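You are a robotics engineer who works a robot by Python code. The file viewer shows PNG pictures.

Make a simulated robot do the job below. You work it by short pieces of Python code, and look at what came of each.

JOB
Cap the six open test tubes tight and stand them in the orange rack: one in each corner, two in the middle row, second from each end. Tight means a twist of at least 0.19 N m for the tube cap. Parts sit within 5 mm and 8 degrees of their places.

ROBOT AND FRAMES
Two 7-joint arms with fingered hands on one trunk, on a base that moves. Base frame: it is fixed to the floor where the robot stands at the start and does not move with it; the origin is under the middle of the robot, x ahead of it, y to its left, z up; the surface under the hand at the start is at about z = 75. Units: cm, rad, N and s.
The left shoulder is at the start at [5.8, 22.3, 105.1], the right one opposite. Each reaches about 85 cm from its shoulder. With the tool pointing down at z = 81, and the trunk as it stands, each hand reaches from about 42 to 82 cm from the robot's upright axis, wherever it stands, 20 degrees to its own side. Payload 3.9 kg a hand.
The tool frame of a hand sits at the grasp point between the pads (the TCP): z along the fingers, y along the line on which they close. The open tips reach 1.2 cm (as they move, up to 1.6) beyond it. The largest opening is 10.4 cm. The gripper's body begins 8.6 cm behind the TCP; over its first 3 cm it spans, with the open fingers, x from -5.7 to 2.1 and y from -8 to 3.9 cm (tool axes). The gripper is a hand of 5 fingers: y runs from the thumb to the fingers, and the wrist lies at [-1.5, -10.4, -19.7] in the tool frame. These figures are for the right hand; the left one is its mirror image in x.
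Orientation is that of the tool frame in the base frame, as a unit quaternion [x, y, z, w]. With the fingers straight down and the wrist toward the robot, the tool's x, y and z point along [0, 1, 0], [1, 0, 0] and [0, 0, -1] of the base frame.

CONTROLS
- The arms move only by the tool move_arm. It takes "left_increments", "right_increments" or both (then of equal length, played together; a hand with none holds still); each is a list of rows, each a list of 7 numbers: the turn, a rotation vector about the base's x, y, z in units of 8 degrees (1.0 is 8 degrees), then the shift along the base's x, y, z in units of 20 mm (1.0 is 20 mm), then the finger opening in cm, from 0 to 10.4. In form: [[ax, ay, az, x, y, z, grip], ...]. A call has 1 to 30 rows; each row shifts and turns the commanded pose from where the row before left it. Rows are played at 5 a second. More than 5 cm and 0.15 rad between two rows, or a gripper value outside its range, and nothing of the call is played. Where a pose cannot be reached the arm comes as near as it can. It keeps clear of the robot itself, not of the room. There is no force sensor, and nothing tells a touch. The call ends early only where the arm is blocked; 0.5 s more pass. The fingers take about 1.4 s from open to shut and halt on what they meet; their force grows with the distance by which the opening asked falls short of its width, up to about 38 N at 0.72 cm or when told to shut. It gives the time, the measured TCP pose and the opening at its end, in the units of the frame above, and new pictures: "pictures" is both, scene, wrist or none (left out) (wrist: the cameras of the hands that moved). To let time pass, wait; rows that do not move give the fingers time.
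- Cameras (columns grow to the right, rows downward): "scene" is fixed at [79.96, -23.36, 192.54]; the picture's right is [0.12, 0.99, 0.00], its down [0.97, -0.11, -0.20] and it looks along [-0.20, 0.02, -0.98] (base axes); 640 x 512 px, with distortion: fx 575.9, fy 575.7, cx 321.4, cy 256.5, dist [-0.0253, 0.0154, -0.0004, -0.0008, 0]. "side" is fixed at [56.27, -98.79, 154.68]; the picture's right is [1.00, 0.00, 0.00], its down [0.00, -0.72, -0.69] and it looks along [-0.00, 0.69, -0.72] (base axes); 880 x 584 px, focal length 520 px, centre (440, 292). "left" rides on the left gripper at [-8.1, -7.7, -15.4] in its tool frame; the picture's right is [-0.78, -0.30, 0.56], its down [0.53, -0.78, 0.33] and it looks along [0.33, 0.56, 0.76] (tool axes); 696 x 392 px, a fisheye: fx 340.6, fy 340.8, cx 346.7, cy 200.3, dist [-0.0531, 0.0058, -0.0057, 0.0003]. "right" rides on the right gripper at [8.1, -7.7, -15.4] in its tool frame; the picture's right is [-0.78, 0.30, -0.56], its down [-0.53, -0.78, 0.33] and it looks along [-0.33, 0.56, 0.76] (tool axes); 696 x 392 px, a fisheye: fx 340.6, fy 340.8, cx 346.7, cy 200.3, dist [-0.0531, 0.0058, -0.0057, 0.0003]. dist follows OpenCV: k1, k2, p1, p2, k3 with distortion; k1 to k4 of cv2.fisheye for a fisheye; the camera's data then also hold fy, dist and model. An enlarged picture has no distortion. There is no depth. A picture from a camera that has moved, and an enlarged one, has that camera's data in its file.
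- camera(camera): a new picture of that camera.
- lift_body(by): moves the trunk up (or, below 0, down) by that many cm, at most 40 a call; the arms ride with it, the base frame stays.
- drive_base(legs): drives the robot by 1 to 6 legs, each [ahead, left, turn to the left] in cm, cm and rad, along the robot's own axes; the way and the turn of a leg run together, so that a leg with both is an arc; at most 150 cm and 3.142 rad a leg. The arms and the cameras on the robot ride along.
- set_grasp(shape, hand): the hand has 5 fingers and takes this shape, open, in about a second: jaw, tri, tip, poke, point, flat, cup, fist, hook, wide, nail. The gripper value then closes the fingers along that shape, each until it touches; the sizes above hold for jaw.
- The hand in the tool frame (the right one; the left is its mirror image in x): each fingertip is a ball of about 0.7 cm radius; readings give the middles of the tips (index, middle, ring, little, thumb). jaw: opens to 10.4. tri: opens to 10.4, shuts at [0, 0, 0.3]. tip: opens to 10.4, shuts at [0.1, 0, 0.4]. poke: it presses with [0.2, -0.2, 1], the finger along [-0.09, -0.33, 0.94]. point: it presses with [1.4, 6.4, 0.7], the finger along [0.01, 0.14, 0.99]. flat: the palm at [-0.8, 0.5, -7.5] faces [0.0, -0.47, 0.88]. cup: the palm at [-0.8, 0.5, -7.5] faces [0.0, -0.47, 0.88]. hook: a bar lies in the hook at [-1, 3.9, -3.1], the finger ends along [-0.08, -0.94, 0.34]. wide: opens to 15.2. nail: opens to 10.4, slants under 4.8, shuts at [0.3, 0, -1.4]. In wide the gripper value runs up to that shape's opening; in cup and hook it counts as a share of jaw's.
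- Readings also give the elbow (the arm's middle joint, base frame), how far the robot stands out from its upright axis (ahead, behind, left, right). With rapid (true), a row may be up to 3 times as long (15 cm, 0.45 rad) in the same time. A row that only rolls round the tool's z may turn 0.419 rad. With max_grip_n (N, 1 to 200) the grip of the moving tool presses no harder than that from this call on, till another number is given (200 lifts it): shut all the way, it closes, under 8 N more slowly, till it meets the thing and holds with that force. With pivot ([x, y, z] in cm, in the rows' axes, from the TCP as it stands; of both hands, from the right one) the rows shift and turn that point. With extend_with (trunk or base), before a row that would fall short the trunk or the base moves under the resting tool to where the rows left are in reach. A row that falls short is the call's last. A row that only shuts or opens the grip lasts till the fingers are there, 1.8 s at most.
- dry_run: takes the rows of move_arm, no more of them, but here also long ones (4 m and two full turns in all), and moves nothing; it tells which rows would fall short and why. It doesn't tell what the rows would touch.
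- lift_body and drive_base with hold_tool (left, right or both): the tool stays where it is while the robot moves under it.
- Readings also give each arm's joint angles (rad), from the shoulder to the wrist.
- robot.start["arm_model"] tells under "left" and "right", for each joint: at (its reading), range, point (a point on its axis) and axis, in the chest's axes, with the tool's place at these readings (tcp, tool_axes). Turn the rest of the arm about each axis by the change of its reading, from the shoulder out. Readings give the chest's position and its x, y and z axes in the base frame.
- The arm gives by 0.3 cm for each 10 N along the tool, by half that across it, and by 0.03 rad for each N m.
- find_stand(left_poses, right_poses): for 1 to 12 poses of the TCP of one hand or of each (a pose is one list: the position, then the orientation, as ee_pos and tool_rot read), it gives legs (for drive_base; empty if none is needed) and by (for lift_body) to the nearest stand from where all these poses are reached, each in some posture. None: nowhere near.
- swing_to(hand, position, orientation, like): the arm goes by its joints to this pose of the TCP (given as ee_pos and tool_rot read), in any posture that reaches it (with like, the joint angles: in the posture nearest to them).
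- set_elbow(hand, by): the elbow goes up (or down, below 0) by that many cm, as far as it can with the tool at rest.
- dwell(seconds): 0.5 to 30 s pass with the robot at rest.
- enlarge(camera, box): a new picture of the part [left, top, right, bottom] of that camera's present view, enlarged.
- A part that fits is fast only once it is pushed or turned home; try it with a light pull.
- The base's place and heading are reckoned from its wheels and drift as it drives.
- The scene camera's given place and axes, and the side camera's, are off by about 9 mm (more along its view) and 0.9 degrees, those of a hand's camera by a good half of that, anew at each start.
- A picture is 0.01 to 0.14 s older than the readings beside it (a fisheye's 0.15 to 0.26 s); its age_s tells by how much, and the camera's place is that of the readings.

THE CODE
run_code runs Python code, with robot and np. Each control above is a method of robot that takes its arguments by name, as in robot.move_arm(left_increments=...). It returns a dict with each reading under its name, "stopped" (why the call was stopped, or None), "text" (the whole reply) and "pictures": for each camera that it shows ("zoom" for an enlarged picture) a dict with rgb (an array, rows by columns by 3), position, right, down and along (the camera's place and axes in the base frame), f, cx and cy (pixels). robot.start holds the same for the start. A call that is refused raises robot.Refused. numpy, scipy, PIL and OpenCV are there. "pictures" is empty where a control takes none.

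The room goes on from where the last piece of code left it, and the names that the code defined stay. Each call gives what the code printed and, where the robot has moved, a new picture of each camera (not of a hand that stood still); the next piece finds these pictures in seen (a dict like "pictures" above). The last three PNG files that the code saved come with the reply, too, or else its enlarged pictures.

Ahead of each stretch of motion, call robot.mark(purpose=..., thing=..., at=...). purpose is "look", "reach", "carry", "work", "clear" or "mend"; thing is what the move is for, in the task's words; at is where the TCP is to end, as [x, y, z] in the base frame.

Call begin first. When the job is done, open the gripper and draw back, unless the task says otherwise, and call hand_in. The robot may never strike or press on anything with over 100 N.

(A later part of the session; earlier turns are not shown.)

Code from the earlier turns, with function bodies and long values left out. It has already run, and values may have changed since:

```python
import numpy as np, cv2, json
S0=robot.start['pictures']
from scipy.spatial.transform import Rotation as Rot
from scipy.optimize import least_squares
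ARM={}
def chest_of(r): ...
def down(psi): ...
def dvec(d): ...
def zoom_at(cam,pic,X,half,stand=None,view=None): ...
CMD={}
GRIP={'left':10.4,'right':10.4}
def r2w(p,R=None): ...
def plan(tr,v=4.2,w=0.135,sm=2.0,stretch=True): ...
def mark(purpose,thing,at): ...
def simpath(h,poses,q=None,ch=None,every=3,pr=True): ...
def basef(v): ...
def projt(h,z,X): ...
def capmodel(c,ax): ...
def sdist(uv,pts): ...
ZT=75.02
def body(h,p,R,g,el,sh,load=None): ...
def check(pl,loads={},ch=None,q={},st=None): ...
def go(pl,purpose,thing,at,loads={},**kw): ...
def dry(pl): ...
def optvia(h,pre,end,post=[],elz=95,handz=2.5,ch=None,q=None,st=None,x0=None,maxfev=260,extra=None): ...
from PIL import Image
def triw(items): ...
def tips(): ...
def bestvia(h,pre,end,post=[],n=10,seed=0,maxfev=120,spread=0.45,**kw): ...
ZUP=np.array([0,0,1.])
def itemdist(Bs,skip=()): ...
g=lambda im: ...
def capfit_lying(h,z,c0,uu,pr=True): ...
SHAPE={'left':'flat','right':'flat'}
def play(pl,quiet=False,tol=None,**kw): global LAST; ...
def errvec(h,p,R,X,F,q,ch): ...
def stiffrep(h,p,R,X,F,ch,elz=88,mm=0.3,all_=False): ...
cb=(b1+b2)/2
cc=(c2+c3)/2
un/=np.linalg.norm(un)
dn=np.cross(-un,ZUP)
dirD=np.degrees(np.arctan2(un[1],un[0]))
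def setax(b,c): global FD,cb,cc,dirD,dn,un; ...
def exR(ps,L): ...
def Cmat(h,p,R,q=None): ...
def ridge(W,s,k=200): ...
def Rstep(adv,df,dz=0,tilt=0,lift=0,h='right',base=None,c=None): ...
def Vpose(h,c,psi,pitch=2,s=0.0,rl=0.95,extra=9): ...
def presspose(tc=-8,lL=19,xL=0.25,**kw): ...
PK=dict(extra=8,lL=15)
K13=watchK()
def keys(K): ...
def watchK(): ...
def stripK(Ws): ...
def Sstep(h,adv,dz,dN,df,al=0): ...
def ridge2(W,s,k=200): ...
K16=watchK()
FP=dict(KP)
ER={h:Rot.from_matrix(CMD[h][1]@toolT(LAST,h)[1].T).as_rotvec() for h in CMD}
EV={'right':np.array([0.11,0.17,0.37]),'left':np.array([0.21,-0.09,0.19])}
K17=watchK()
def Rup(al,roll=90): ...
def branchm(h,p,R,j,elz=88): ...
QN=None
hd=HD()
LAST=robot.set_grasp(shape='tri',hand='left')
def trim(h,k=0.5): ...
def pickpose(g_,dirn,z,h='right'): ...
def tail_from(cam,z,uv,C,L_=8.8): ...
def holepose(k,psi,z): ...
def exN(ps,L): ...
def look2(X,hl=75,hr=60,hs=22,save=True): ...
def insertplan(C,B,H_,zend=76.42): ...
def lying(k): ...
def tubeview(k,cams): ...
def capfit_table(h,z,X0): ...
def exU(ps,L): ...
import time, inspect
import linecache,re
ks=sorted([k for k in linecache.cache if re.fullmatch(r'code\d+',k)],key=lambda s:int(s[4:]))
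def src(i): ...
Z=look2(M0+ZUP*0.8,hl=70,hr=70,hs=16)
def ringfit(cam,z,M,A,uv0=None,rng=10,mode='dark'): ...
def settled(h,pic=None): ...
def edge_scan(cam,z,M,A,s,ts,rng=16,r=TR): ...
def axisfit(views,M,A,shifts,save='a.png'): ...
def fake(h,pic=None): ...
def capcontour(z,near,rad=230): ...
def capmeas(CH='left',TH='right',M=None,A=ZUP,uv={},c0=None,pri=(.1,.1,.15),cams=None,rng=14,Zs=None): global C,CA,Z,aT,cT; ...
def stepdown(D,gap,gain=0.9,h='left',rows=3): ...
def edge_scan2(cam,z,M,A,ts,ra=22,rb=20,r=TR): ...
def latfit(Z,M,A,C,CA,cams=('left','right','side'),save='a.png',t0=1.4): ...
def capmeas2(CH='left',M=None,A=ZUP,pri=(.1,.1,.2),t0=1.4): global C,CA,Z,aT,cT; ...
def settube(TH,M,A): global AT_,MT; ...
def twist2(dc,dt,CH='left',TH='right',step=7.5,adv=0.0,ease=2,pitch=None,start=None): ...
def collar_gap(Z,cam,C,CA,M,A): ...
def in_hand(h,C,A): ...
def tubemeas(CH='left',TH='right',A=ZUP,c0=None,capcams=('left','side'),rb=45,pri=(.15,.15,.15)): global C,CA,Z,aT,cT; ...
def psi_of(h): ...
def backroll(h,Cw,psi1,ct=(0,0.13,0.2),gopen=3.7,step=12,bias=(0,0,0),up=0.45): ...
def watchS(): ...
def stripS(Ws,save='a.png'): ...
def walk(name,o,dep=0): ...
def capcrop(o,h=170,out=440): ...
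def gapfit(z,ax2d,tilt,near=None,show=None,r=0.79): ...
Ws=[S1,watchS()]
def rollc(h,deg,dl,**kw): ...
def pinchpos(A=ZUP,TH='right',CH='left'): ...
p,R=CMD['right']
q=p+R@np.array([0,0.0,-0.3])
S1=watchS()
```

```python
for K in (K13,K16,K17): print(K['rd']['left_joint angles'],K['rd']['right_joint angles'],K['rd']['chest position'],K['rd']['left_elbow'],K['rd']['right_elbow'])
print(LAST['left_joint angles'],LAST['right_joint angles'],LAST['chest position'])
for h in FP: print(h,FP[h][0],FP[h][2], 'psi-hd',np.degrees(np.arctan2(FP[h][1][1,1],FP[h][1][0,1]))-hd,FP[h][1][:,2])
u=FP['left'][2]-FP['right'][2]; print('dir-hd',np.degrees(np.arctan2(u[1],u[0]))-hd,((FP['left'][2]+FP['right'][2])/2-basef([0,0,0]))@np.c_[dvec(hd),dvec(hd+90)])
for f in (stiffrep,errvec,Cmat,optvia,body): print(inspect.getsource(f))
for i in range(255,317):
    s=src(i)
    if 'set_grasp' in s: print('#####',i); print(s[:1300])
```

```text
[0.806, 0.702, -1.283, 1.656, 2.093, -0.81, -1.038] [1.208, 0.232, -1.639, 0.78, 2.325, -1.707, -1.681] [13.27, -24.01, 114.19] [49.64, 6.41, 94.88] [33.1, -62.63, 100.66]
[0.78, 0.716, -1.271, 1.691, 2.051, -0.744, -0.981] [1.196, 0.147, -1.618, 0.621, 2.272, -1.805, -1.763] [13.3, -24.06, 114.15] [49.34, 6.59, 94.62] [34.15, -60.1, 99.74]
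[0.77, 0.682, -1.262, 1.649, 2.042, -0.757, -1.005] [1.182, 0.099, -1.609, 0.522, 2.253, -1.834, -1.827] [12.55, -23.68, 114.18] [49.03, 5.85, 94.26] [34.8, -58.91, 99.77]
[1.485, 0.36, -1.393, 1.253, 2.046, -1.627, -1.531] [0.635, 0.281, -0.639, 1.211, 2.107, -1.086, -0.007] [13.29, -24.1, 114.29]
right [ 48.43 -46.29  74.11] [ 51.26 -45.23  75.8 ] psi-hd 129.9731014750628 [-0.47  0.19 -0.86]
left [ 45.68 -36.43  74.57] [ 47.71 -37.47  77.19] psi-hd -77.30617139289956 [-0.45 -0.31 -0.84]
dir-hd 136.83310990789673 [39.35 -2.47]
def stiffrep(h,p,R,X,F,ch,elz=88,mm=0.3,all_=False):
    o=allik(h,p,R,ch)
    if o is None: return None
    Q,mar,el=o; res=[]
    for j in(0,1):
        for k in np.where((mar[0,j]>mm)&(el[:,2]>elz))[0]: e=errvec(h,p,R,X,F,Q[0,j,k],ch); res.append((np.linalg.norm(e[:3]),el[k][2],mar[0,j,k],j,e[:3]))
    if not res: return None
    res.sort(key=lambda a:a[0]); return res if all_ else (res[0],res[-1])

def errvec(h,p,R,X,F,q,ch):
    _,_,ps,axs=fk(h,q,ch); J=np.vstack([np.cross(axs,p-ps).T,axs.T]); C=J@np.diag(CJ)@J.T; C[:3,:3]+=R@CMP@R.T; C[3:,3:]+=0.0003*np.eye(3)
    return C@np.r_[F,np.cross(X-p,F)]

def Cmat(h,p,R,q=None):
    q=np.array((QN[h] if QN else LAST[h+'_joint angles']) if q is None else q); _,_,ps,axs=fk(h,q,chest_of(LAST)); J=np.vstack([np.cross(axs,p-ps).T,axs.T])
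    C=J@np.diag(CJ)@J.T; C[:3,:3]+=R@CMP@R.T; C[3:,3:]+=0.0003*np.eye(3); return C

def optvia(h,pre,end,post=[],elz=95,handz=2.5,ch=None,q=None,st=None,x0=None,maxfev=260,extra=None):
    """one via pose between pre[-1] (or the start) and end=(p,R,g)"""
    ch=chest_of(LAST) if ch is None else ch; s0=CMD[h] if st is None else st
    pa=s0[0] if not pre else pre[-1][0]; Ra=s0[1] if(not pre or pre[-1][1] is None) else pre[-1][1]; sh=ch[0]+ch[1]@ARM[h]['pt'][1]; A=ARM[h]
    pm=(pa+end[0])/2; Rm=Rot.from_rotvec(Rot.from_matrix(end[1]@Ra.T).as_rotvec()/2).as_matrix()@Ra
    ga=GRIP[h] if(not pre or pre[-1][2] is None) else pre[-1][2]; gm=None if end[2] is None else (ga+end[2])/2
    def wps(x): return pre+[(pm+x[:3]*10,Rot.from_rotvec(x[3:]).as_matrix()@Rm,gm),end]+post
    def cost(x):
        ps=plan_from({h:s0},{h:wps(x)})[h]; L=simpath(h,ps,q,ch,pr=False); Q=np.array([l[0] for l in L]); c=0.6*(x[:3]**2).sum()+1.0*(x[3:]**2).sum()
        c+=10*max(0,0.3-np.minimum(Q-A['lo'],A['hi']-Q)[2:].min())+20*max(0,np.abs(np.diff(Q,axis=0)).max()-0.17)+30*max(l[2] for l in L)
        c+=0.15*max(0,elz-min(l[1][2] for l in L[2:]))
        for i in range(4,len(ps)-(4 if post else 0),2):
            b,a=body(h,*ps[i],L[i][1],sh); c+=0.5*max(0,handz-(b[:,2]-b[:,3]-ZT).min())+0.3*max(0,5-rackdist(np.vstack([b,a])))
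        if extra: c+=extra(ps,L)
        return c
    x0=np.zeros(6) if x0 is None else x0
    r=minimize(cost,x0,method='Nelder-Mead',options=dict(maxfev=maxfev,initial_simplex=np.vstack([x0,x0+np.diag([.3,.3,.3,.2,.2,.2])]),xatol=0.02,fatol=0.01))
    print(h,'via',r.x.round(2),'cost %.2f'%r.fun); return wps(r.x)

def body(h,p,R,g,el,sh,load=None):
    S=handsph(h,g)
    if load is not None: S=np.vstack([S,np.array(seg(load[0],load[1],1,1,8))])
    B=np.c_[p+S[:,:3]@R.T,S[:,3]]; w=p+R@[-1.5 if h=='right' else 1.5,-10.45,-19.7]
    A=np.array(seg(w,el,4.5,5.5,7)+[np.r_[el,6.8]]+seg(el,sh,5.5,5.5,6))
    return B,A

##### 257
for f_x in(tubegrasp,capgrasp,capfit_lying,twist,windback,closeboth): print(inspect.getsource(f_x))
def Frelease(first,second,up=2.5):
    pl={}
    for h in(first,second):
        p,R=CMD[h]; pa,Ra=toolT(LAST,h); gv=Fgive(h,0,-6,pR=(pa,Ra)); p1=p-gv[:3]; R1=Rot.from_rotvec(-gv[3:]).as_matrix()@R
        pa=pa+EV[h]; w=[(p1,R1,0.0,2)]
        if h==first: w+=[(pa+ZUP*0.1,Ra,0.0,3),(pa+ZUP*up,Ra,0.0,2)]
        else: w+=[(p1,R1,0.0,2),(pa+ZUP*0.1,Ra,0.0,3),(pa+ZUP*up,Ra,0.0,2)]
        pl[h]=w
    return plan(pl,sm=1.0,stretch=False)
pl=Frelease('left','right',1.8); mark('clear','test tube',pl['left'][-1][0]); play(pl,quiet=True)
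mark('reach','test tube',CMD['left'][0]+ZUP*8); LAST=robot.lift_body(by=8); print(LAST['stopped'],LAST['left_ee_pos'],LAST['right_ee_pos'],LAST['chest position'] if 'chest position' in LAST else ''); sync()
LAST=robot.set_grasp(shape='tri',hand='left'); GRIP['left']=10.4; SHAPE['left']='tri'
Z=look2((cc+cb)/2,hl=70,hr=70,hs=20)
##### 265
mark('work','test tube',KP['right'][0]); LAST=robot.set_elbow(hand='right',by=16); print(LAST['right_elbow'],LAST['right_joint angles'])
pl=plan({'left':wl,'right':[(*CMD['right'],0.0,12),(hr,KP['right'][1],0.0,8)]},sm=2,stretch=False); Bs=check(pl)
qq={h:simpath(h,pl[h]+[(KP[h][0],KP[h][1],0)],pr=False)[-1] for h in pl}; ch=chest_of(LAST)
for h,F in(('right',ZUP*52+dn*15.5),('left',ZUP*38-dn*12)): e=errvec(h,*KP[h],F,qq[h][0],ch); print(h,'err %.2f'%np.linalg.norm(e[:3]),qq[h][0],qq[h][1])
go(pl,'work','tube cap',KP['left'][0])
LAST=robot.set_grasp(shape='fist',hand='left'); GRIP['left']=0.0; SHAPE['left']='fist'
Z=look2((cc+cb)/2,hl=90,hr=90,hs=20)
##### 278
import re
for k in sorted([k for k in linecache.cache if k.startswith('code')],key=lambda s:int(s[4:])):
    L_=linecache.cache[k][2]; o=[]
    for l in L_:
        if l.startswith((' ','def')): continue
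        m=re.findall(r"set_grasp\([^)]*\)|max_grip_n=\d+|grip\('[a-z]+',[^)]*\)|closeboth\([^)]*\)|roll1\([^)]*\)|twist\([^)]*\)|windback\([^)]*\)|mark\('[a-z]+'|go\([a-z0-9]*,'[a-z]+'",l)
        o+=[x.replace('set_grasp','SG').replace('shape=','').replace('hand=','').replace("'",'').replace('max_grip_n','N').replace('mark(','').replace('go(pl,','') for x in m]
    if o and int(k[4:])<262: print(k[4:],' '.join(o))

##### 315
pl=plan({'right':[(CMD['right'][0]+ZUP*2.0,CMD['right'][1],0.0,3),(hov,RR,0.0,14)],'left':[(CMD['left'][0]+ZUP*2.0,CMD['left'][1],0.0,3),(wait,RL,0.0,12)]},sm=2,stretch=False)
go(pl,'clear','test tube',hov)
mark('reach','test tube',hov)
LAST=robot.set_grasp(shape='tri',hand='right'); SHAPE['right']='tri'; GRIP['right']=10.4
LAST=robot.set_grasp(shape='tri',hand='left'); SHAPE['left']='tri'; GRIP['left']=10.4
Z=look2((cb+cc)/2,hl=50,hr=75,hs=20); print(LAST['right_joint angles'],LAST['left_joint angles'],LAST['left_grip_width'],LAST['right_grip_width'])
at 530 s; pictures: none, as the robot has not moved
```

```python
ch=chest_of(LAST); import io,contextlib
def quiet(f,*a,**k):
    with contextlib.redirect_stdout(io.StringIO()): return f(*a,**k)
FR=lambda:ZUP*40+dn*12; FLf=lambda:ZUP*39-dn*13
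old=(cb.copy(),cc.copy())
for h,F in(('right',FR()),('left',FLf())): e=errvec(h,*FP[h],F,K17['rd'][h+'_joint angles'],ch); print('K17',h,np.linalg.norm(e[:3]).round(2),e[:3].round(2))
TG=np.array([0,-0.1,0.38]); XC=4.1
def layposes(mid,dirn):
    u=dvec(dirn); quiet(setax,r2w(mid-u*4.45),r2w(mid+u*4.45)); R=down(dirn-90); gpt=np.r_[(mid+u*(4.45-XC))[:2],ZT+0.9]; return gpt-R@TG,R
pr_,Rr_=CMD['right']; pl_,Rl_=CMD['left']
for ah,le,dr in((39.3,-2.5,137),(36,-4,137),(36,-4,128),(36,-4,120),(33,-4,128),(33,-7,128),(36,-8,128),(39,-8,128),(39,-4,128),(39,-4,120),(42,-4,120)):
    mid=basef([ah,le,76]); pD,RD_=layposes(mid,hd+dr); KP=presspose(**PK)
    wr=[(pD+ZUP*4,RD_,0),(pD,RD_,0),(pD+ZUP*5,RD_,0),(KP['right'][0]+ZUP*4,KP['right'][1],0),(KP['right'][0],KP['right'][1],0)]
    wl=[(pl_+ZUP*4,Rl_,0),(KP['left'][0]+ZUP*6+un*6,KP['left'][1],0),(KP['left'][0],KP['left'][1],0)]
    pl=plan({'left':wl,'right':wr}); s='%s '%((ah,le,dr),)
    for h,F in(('right',FR()),('left',FLf())):
        L=simpath(h,pl[h],pr=False); q=L[-1][0]; e=errvec(h,*KP[h],F,q,ch); A=ARM[h]; mg=min(np.minimum(l[0]-A['lo'],A['hi']-l[0]).min() for l in L[3:]); rep=stiffrep(h,*KP[h],F,ch,mm=0.2)
        s+='| %s q %s el %.0f mg %.2f err %.2f (best %s) '%(h[0],q.round(1),L[-1][1][2],mg,np.linalg.norm(e[:3]),None if rep is None else (round(float(rep[0][0]),2),int(rep[0][1])))
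    print(s)
```

```text
K17 right 1.67 [ 0.16 -0.17  1.66]
K17 left 2.2 [ 0.97 -0.2   1.97]
(39.3, -2.5, 137) | r q [ 1.1  0.1 -1.2  0.6  1.9 -1.9 -1.8] el 98 mg 0.10 err 1.67 (best (1.65, 103)) | l q [ 0.9  0.7 -1.4  1.7  2.2 -0.7 -1.1] el 96 mg 0.36 err 2.23 (best (2.06, 106)) 
(36, -4, 137) | r q [ 1.   0.3 -1.2  0.9  2.  -1.8 -1.6] el 96 mg 0.16 err 1.66 (best (1.62, 106)) | l q [ 0.8  0.7 -1.4  1.8  2.1 -0.6 -1. ] el 96 mg 0.36 err 2.15 (best (1.98, 104)) 
(36, -4, 128) | r q [ 1.   0.4 -1.2  1.   2.  -1.7 -1.5] el 95 mg 0.28 err 1.70 (best (1.64, 107)) | l q [ 0.9  0.7 -1.4  1.6  2.2 -0.8 -1.1] el 96 mg 0.36 err 2.19 (best (2.02, 108)) 
(36, -4, 120) | r q [ 0.9  0.5 -1.2  1.2  2.1 -1.6 -1.4] el 95 mg 0.26 err 1.74 (best (1.65, 108)) | l q [ 0.9  0.6 -1.4  1.5  2.2 -1.  -1.2] el 96 mg 0.36 err 2.23 (best (2.06, 108)) 
(33, -4, 128) | r q [ 0.9  0.5 -1.2  1.2  2.  -1.6 -1.4] el 95 mg 0.20 err 1.68 (best (1.61, 108)) | l q [ 0.8  0.7 -1.4  1.7  2.1 -0.7 -1.1] el 96 mg 0.36 err 2.12 (best (1.95, 106)) 
(33, -7, 128) | r q [ 0.9  0.5 -1.2  1.2  2.  -1.7 -1.5] el 95 mg 0.16 err 1.66 (best (1.6, 108)) | l q [ 0.9  0.6 -1.5  1.7  2.1 -0.7 -1. ] el 95 mg 0.36 err 2.14 (best (1.95, 106)) 
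(36, -8, 128) | r q [ 0.9  0.5 -1.2  1.1  2.  -1.8 -1.5] el 95 mg 0.24 err 1.67 (best (1.62, 107)) | l q [ 0.9  0.6 -1.4  1.6  2.1 -0.8 -1.1] el 95 mg 0.36 err 2.22 (best (2.03, 108)) 
(39, -8, 128) | r q [ 1.   0.4 -1.2  0.9  2.  -1.8 -1.6] el 96 mg 0.18 err 1.69 (best (1.65, 106)) | l q [ 0.9  0.5 -1.4  1.5  2.1 -0.8 -1.1] el 95 mg 0.36 err 2.29 (best (2.1, 108)) 
(39, -4, 128) | r q [ 1.   0.3 -1.2  0.8  2.  -1.8 -1.6] el 96 mg 0.23 err 1.71 (best (1.66, 106)) | l q [ 0.9  0.6 -1.4  1.5  2.2 -0.9 -1.2] el 96 mg 0.36 err 2.27 (best (2.1, 108)) 
(39, -4, 120) | r q [ 1.   0.4 -1.2  1.   2.  -1.6 -1.5] el 95 mg 0.36 err 1.76 (best (1.68, 107)) | l q [ 0.9  0.6 -1.4  1.4  2.2 -1.1 -1.3] el 96 mg 0.35 err 2.30 (best (2.14, 108)) 
(42, -4, 120) | r q [ 1.   0.3 -1.2  0.8  2.  -1.7 -1.5] el 96 mg 0.29 err 1.77 (best (1.71, 105)) | l q [ 1.   0.5 -1.4  1.3  2.3 -1.1 -1.3] el 96 mg 0.35 err 2.36 (best (2.23, 107))
at 530 s; pictures: none, as the robot has not moved
```

```python
p,R=CMD['left']; pl=plan({'left':[(p,R,3.7,2),(p+ZUP*3.2,R,3.7,2.5)]},sm=1.2)
go(pl,'clear','tube cap',p+ZUP*3.2); tips()
def heldfit(h='right',XC=4.1,save='a.png'):
    """cap and axis of the capped tube in the tool frame of h, from its own camera and the side or scene camera"""
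    global Z
    p,R=settled(h); sg=1 if h=='right' else -1; C0=p+R@[XC*sg,-0.1,0.35]; Z={h:zoom_at(h,robot.camera(camera=h)['pictures'][h],C0-R[:,0]*sg*2.2,72),'side':zoom_at('side',S0['side'],C0-R[:,0]*sg*3.5,30)}
    return p,R,C0
p,R,C0=heldfit(); Z['left']=zoom_at('left',robot.camera(camera='left')['pictures']['left'],C0-ZUP*2.5,60)
Image.fromarray(np.hstack([cv2.resize(g(Z['left']['rgb']),(584,584)),cv2.resize(g(Z['right']['rgb']),(584,584)),g(Z['side']['rgb'])[:,148:732]])).save('a.png')
sh=[]; gapfit(Z['right'],np.array([.87,.49]),15,show=sh,r=0.855); gapfit(Z['side'],np.array([0,1.]),47,show=sh,r=0.855); Image.fromarray(np.hstack(sh)).save('b.png')
```

```text
rows 7 | every row is in reach
left t=532.3 pos [ 58.23 -38.05  94.87] err [-0.06  0.   -0.02] rot err [-0.  0.  0.] grip 3.56
left w 3.56 [[-0.96, 2.48, 0.35], [0.84, 2.51, 0.43], [0.04, -2.61, 0.32]]
right w 1.01 [[0.9, 1.21, 0.38], [-0.94, 1.19, 0.38], [-0.02, -1.4, 0.31]]
collar line 0.832 below cap centre; tilt 15 cost 132 score 230
collar line 0.832 below cap centre; tilt 49 cost 5 score 357
at 532 s; pictures: scene, left, side, a.png, b.png
```

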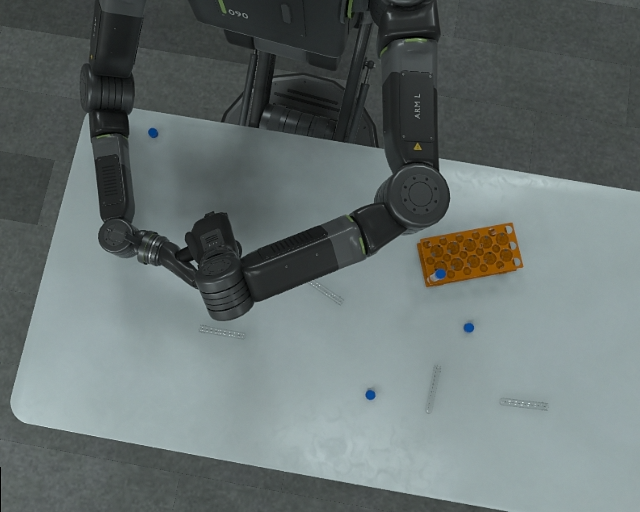

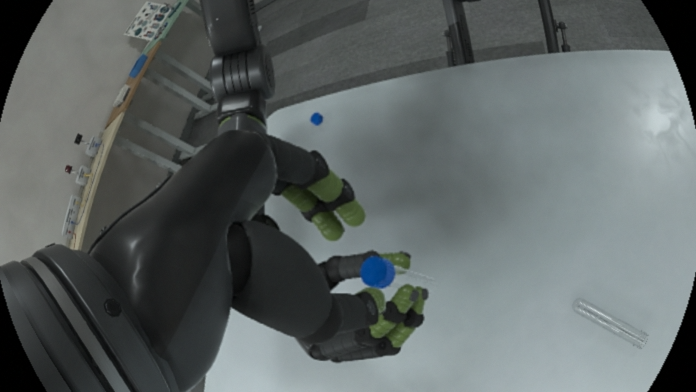

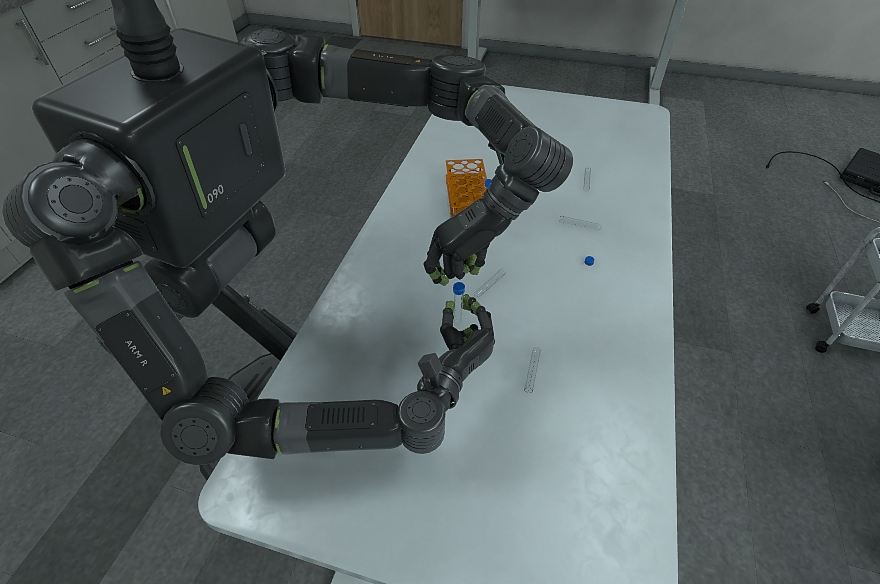

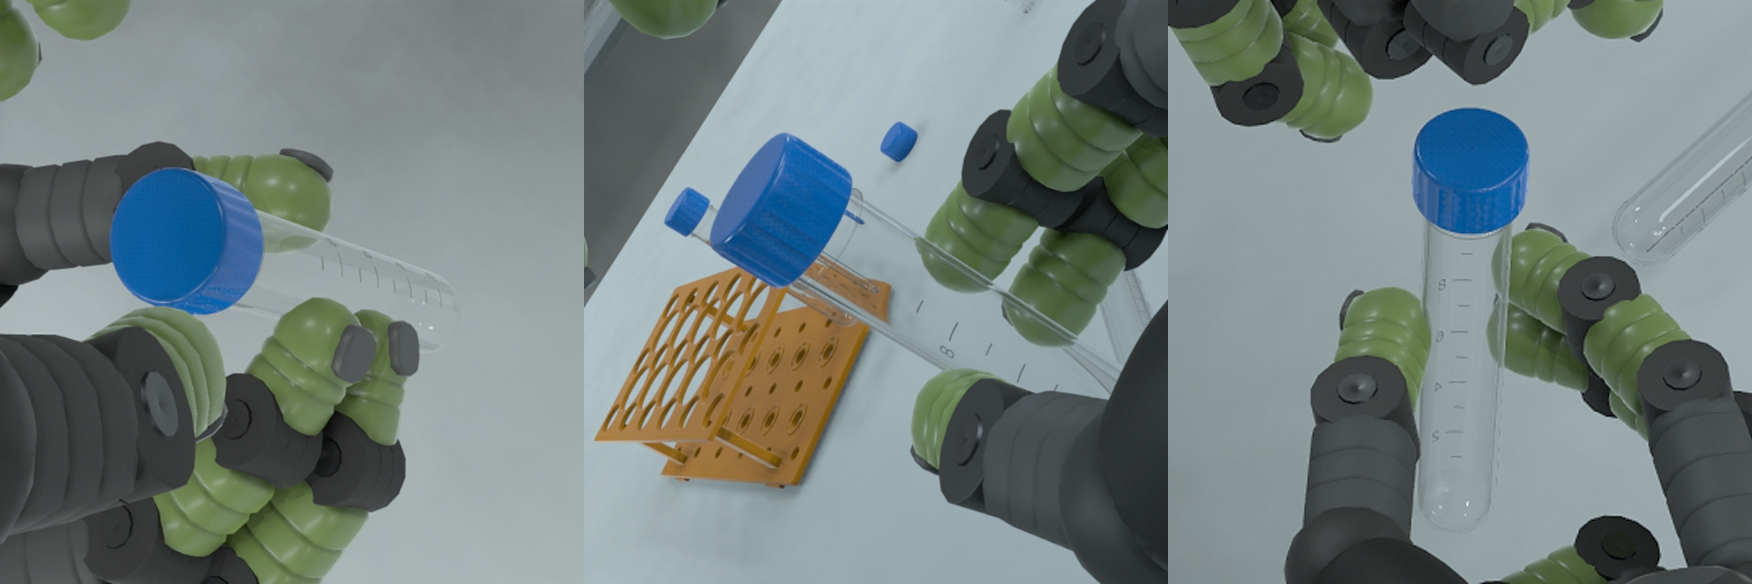

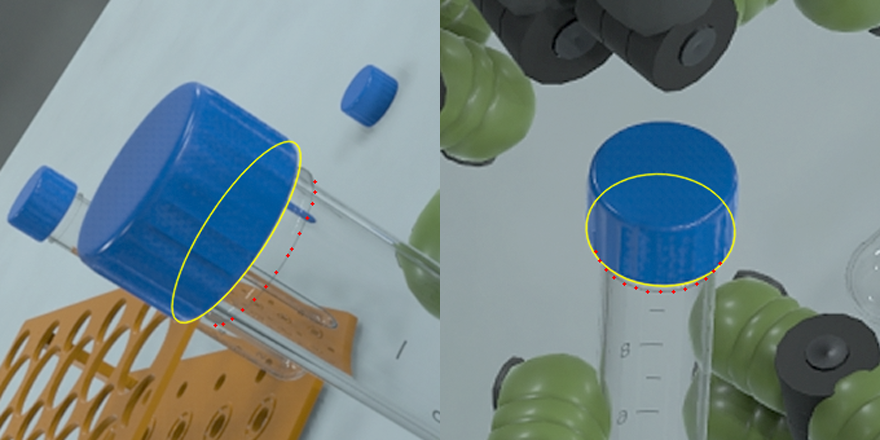

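```python
def fit_side(h,z,c0,a0,pri=(.3,.3,.3)):
    """cap with any axis, in the tool frame, from the hand's own camera"""
    pts,fr=capcontour(z,projt(h,z,np.array([c0],float))[0],90); a0=np.array(a0,float); e1=np.cross(a0,[0,1,0]); e1/=np.linalg.norm(e1); e2=np.cross(a0,e1)
    def un_(x): a=a0+x[3]*e1+x[4]*e2; return np.array(c0)+x[:3],a/np.linalg.norm(a)
    def f(x):
        c,a=un_(x); d=sdist(projt(h,z,capmodel(c,a)),pts)+0.5; return np.r_[x[:3]/pri,x[3:]/0.15,np.where(fr,d,np.maximum(d,0))/2]
    s=least_squares(f,np.zeros(5),loss='cauchy'); c,a=un_(s.x); print('cap in',h,c,'axis',a,'cost %.1f'%s.cost); return c,a
cH,aH=fit_side('right',Z['right'],(4.1,-0.1,0.35),(1,0,0))
B=triw([('left',Z['left'],(420*696/584,310*696/584)),('side',Z['side'],(1455-1168+148,492))]); p,R=settled('right'); print('tail in right',R.T@(B-p))
XC=cH[0]; TG=np.array([0,-0.1,0.36]); LOADR={'right':((4.3,-.1,.35),(-4.9,-.1,.35))}
mid=basef([36,-4,76]); pD,RD_=layposes(mid,hd+125); KP=presspose(**PK); pr_,Rr_=CMD['right']; pl_,Rl_=CMD['left']
wait=(KP['left'][0]+ZUP*7+un*7,KP['left'][1],3.7)
wr=optvia('right',[(pr_,Rr_,0.0,1)],(pD+ZUP*3,RD_,0.0),post=[(pD+ZUP*0.6,RD_,0.0,2)],elz=90,maxfev=100)
wl=[(pl_+ZUP*1+un*6,Rl_,3.7,3),wait]
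pl=plan({'right':wr,'left':wl},sm=2,stretch=False); Bs=check(pl,loads=LOADR); itemdist(Bs); d_=dry(pl)
```

```text
cap in right [ 3.94 -0.21  0.04] axis [ 1.    0.01 -0.03] cost 31.7
tri [ 58.4  -38.07  82.56] resid [0.03, 0.03]
tail in right [-4.79 -0.14  0.35]
right via [ 0.03 -0.01  0.01 -0.01  0.04 -0.  ] cost 0.25
left: arm-table 13.8 hand-table 4.4 rack 11.6(row 13) joint margin 0.34(j6) maxdq 0.12 ikerr 0.000 end q [ 0.96  0.93 -1.42  1.93  2.23 -0.86 -1.08] elbow [ 51.  12. 101.]
right: arm-table 6.4 hand-table 0.5 rack 35.3(row 9) joint margin 0.30(j4) maxdq 0.17 ikerr 0.000 end q [ 0.73  0.61 -1.25  2.18  0.39 -1.28  0.79] elbow [ 18. -69.  93.]
left-right clearance [1.9 2.  2.3 3.4 4.3 4.3 4.  4.  4.2 3.7 3.4 3.6 4.3 4.9 5.2 5.4 5.5 5.4]
left to loose parts 13.6 (row 13)
right to loose parts 6.7 (row 0)
rows 17 | every row is in reach
at 532 s; pictures: scene, side
```

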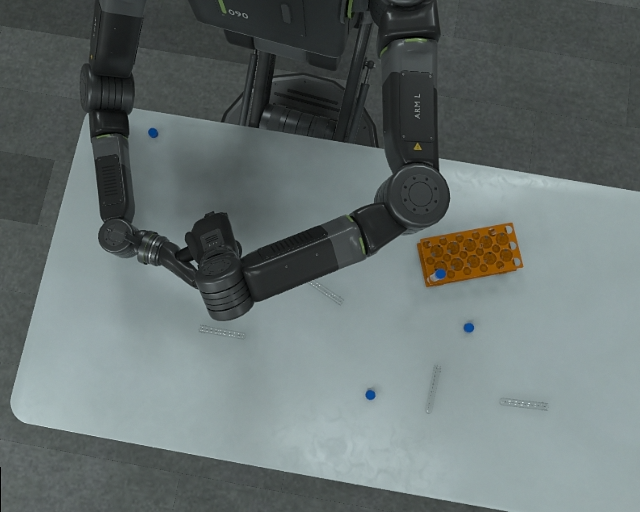

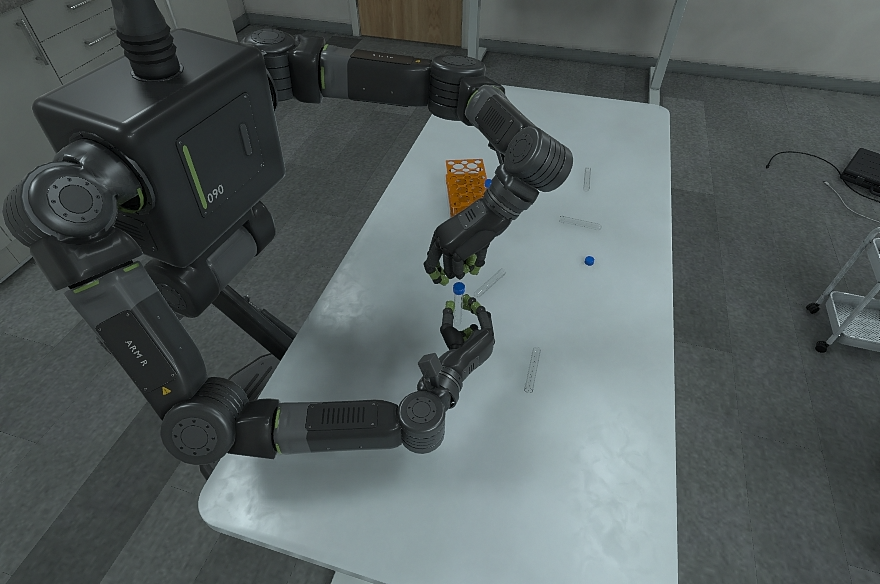

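```python
r=go(pl,'carry','test tube',pD); tips(); p,R=settled('right'); print('real',p,Rot.from_matrix(R@CMD['right'][1].T).as_rotvec(),LAST['right_joint angles'])
Z=look2(p,hl=70,hr=72,hs=20); cH,aH=fit_side('right',Z['right'],cH,aH)
```

```text
rows 17 | every row is in reach
right t=536.5 pos [ 45.72 -40.87  76.88] err [-0.03  0.17  0.  ] rot err [ 0.    0.   -0.01] grip 1.06
left t=536.5 pos [ 41.61 -29.21  81.43] err [-0.24 -0.03 -0.14] rot err [-0. -0.  0.] grip 3.57
left w 3.57 [[-0.92, 2.61, 0.43], [0.84, 2.51, 0.43], [0.04, -2.61, 0.32]]
right w 1.06 [[0.9, 1.21, 0.38], [-0.9, 1.13, 0.36], [0.01, -1.55, 0.29]]
real [ 45.81 -40.92  76.82] [ 0.  0. -0.] [0.723, 0.607, -1.239, 2.187, 0.382, -1.292, 0.789]
cap in right [ 3.96 -0.17  0.16] axis [1.   0.03 0.03] cost 6.3
at 537 s; pictures: scene, right, left, side, a.png, b.png
```

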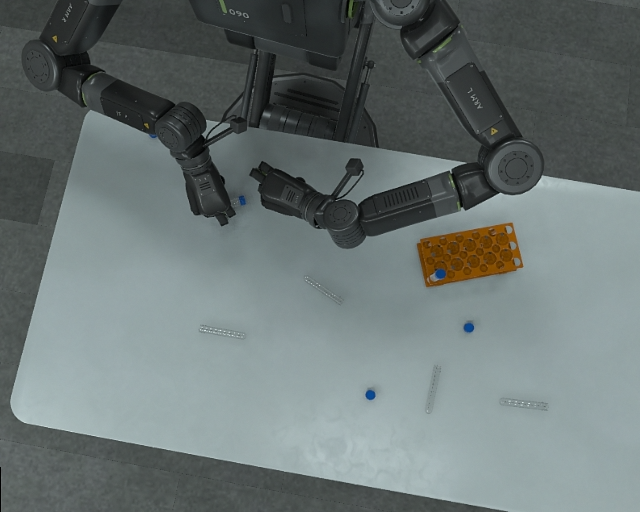

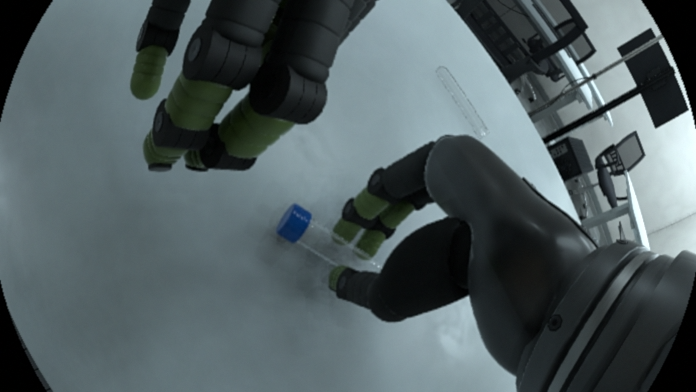

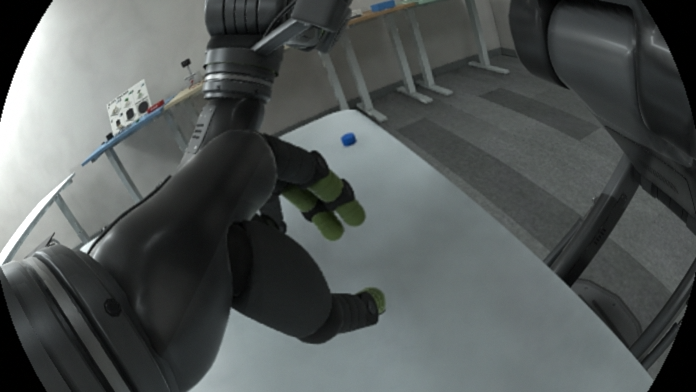

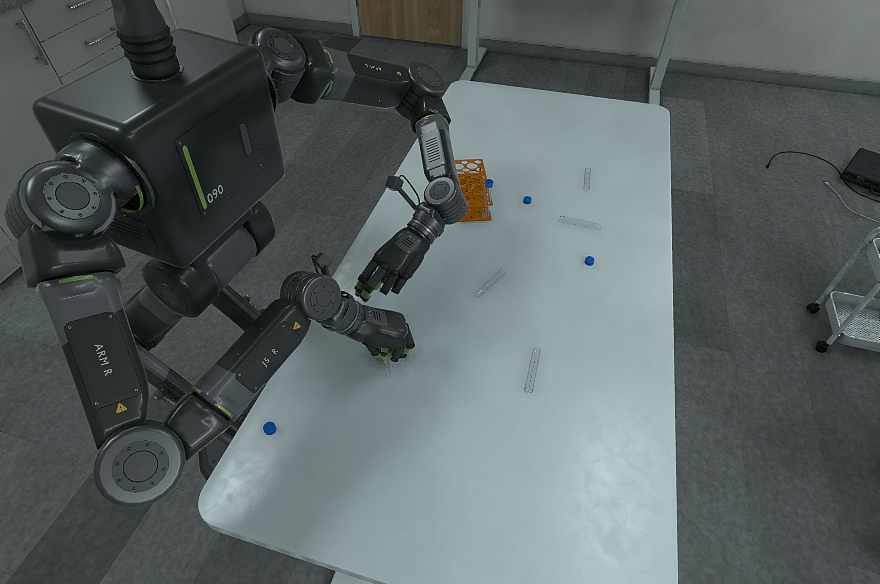

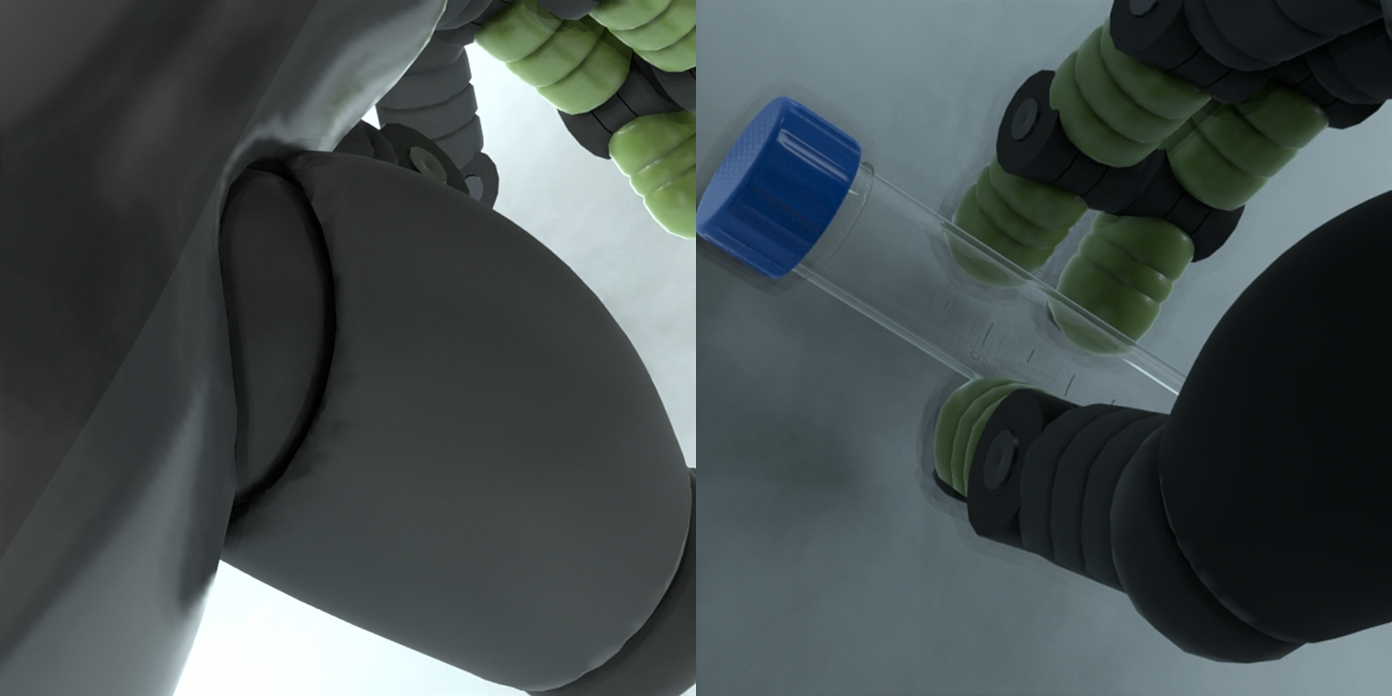

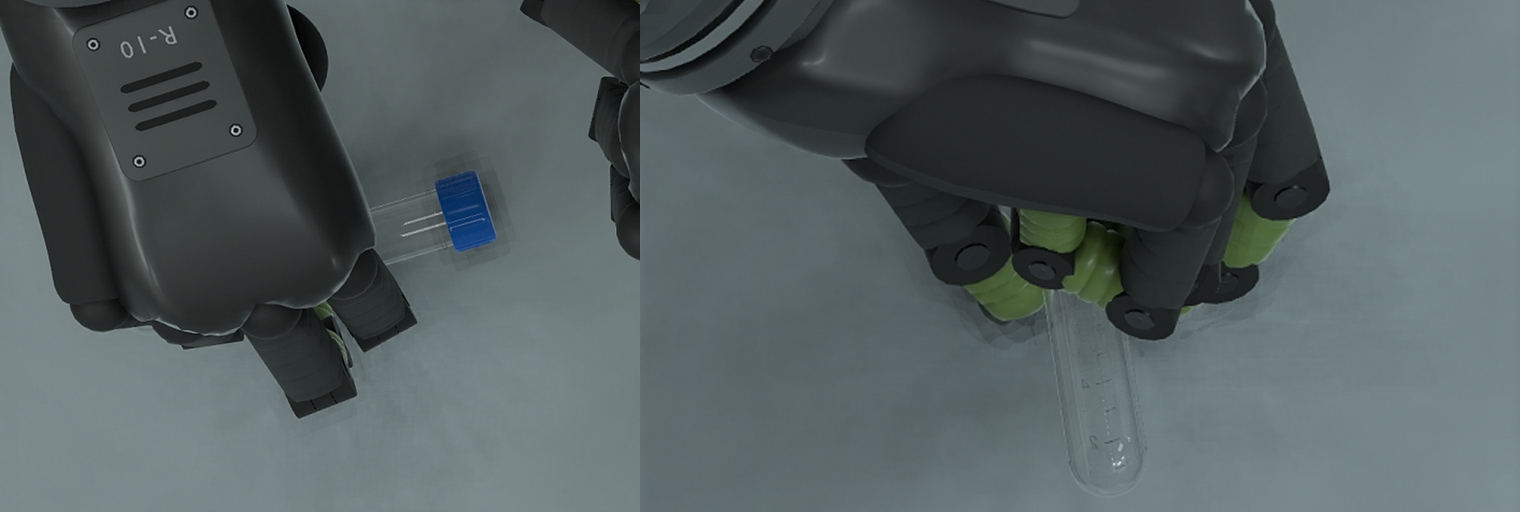

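```python
p,R=CMD['right']; q=p-ZUP*0.62
mark('carry','test tube',q); play({'right':[(p,R,0.0),(p-ZUP*0.4,R,0.0),(q,R,0.0),(q,R,0.0),(q,R,2.0),(q,R,3.0)]}); 
hr=KP['right'][0]+ZUP*5.5
pl=plan({'right':[(q+ZUP*3.0,R,3.0,2.5),(hr,KP['right'][1],3.0)]},sm=1.5); Bs=check(pl); itemdist(Bs)
zr=zoom_at('right',robot.camera(camera='right')['pictures']['right'],r2w(q),80); Image.fromarray(g(zr['rgb'])).save('a.png'); tips()
```

```text
right t=539.0 pos [ 45.44 -40.97  76.24] err [-0.31  0.07 -0.02] rot err [ 0.    0.   -0.01] grip 2.91
right: arm-table 10.5 hand-table 0.1 rack 37.5(row 0) joint margin 0.30(j4) maxdq 0.25 ikerr 0.000 end q [ 1.01  0.49 -1.19  1.25  2.09 -1.66 -1.33] elbow [ 25. -68.  97.]
left-right clearance [5.2 5.4 5.4 5.3 5.5 6.  6.3 6.6 6.9 6.9 7.  7.2 7.5 7.9 8.3 8.4 8.4]
left to loose parts 13.6 (row 0)
right to loose parts 12.6 (row 0)
left w 3.57 [[-0.92, 2.61, 0.43], [0.84, 2.51, 0.43], [0.04, -2.61, 0.32]]
right w 2.91 [[0.99, 2.17, 0.44], [-0.93, 2.21, 0.5], [-0.06, -2.38, 0.27]]
at 539 s; pictures: scene, right, side, a.png
```

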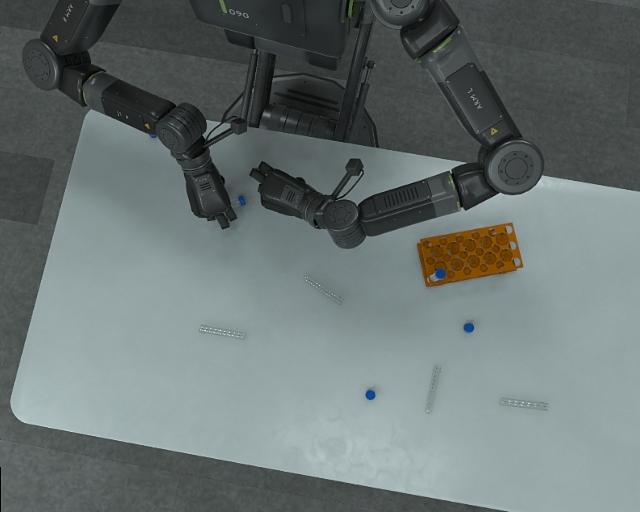

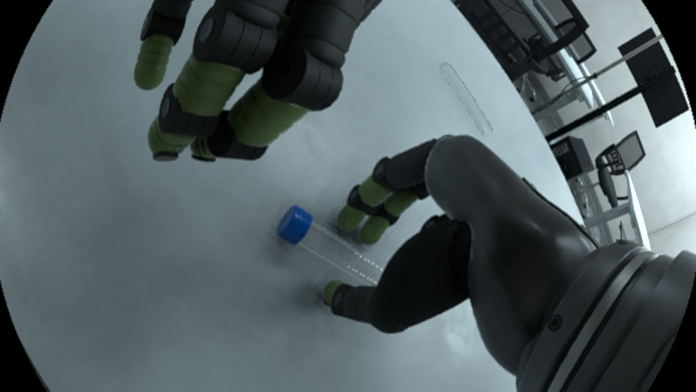

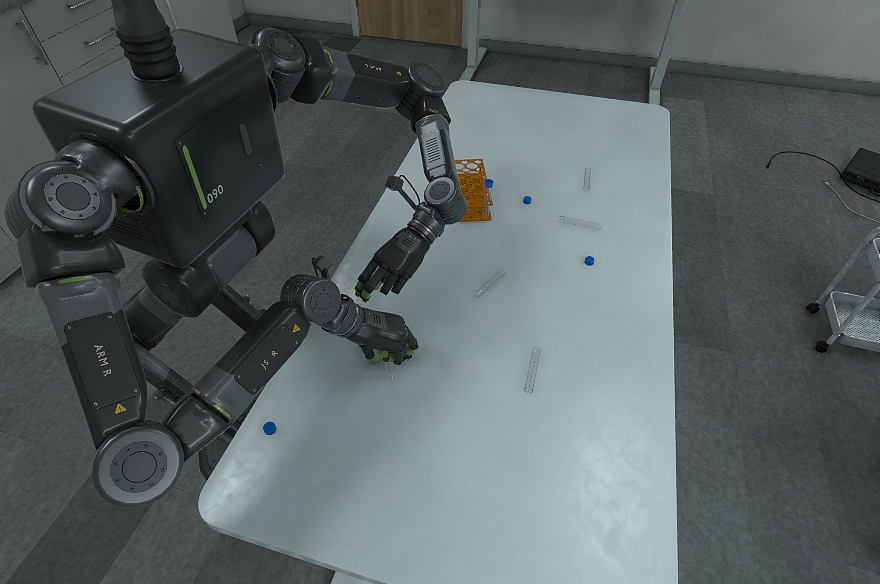

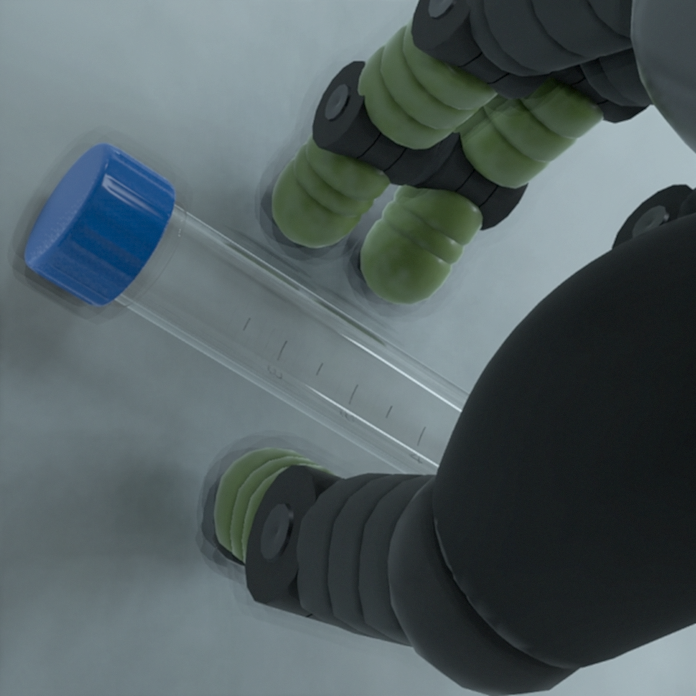

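```python
c1,a1,im=capfit_lying('right',zr,cc,un)
go(pl,'reach','test tube',hr)
def shape(s,*hs):
    global LAST
    for h in hs: LAST=robot.set_grasp(shape=s,hand=h); SHAPE[h]=s; GRIP[h]=0.0 if s=='fist' else 10.4
mark('reach','test tube',hr); shape('fist','right','left'); print(LAST['right_joint angles'],LAST['left_joint angles'],LAST['time'])
Z=look2((cc+cb)/2,hl=70,hr=70,hs=20)
```

```text
right cap [ 44.64 -37.3   75.99] dir 103.6 cost 17.1
rows 16 | every row is in reach
right t=542.6 pos [ 43.85 -46.33  79.57] err [-0.14 -0.   -0.04] rot err [ 0.01  0.01 -0.  ] grip 2.92
[1.002, 0.497, -1.187, 1.267, 2.096, -1.651, -1.309] [0.963, 0.93, -1.419, 1.937, 2.227, -0.852, -1.075] 545.8
at 546 s; pictures: scene, right, left, side, a.png, b.png
```

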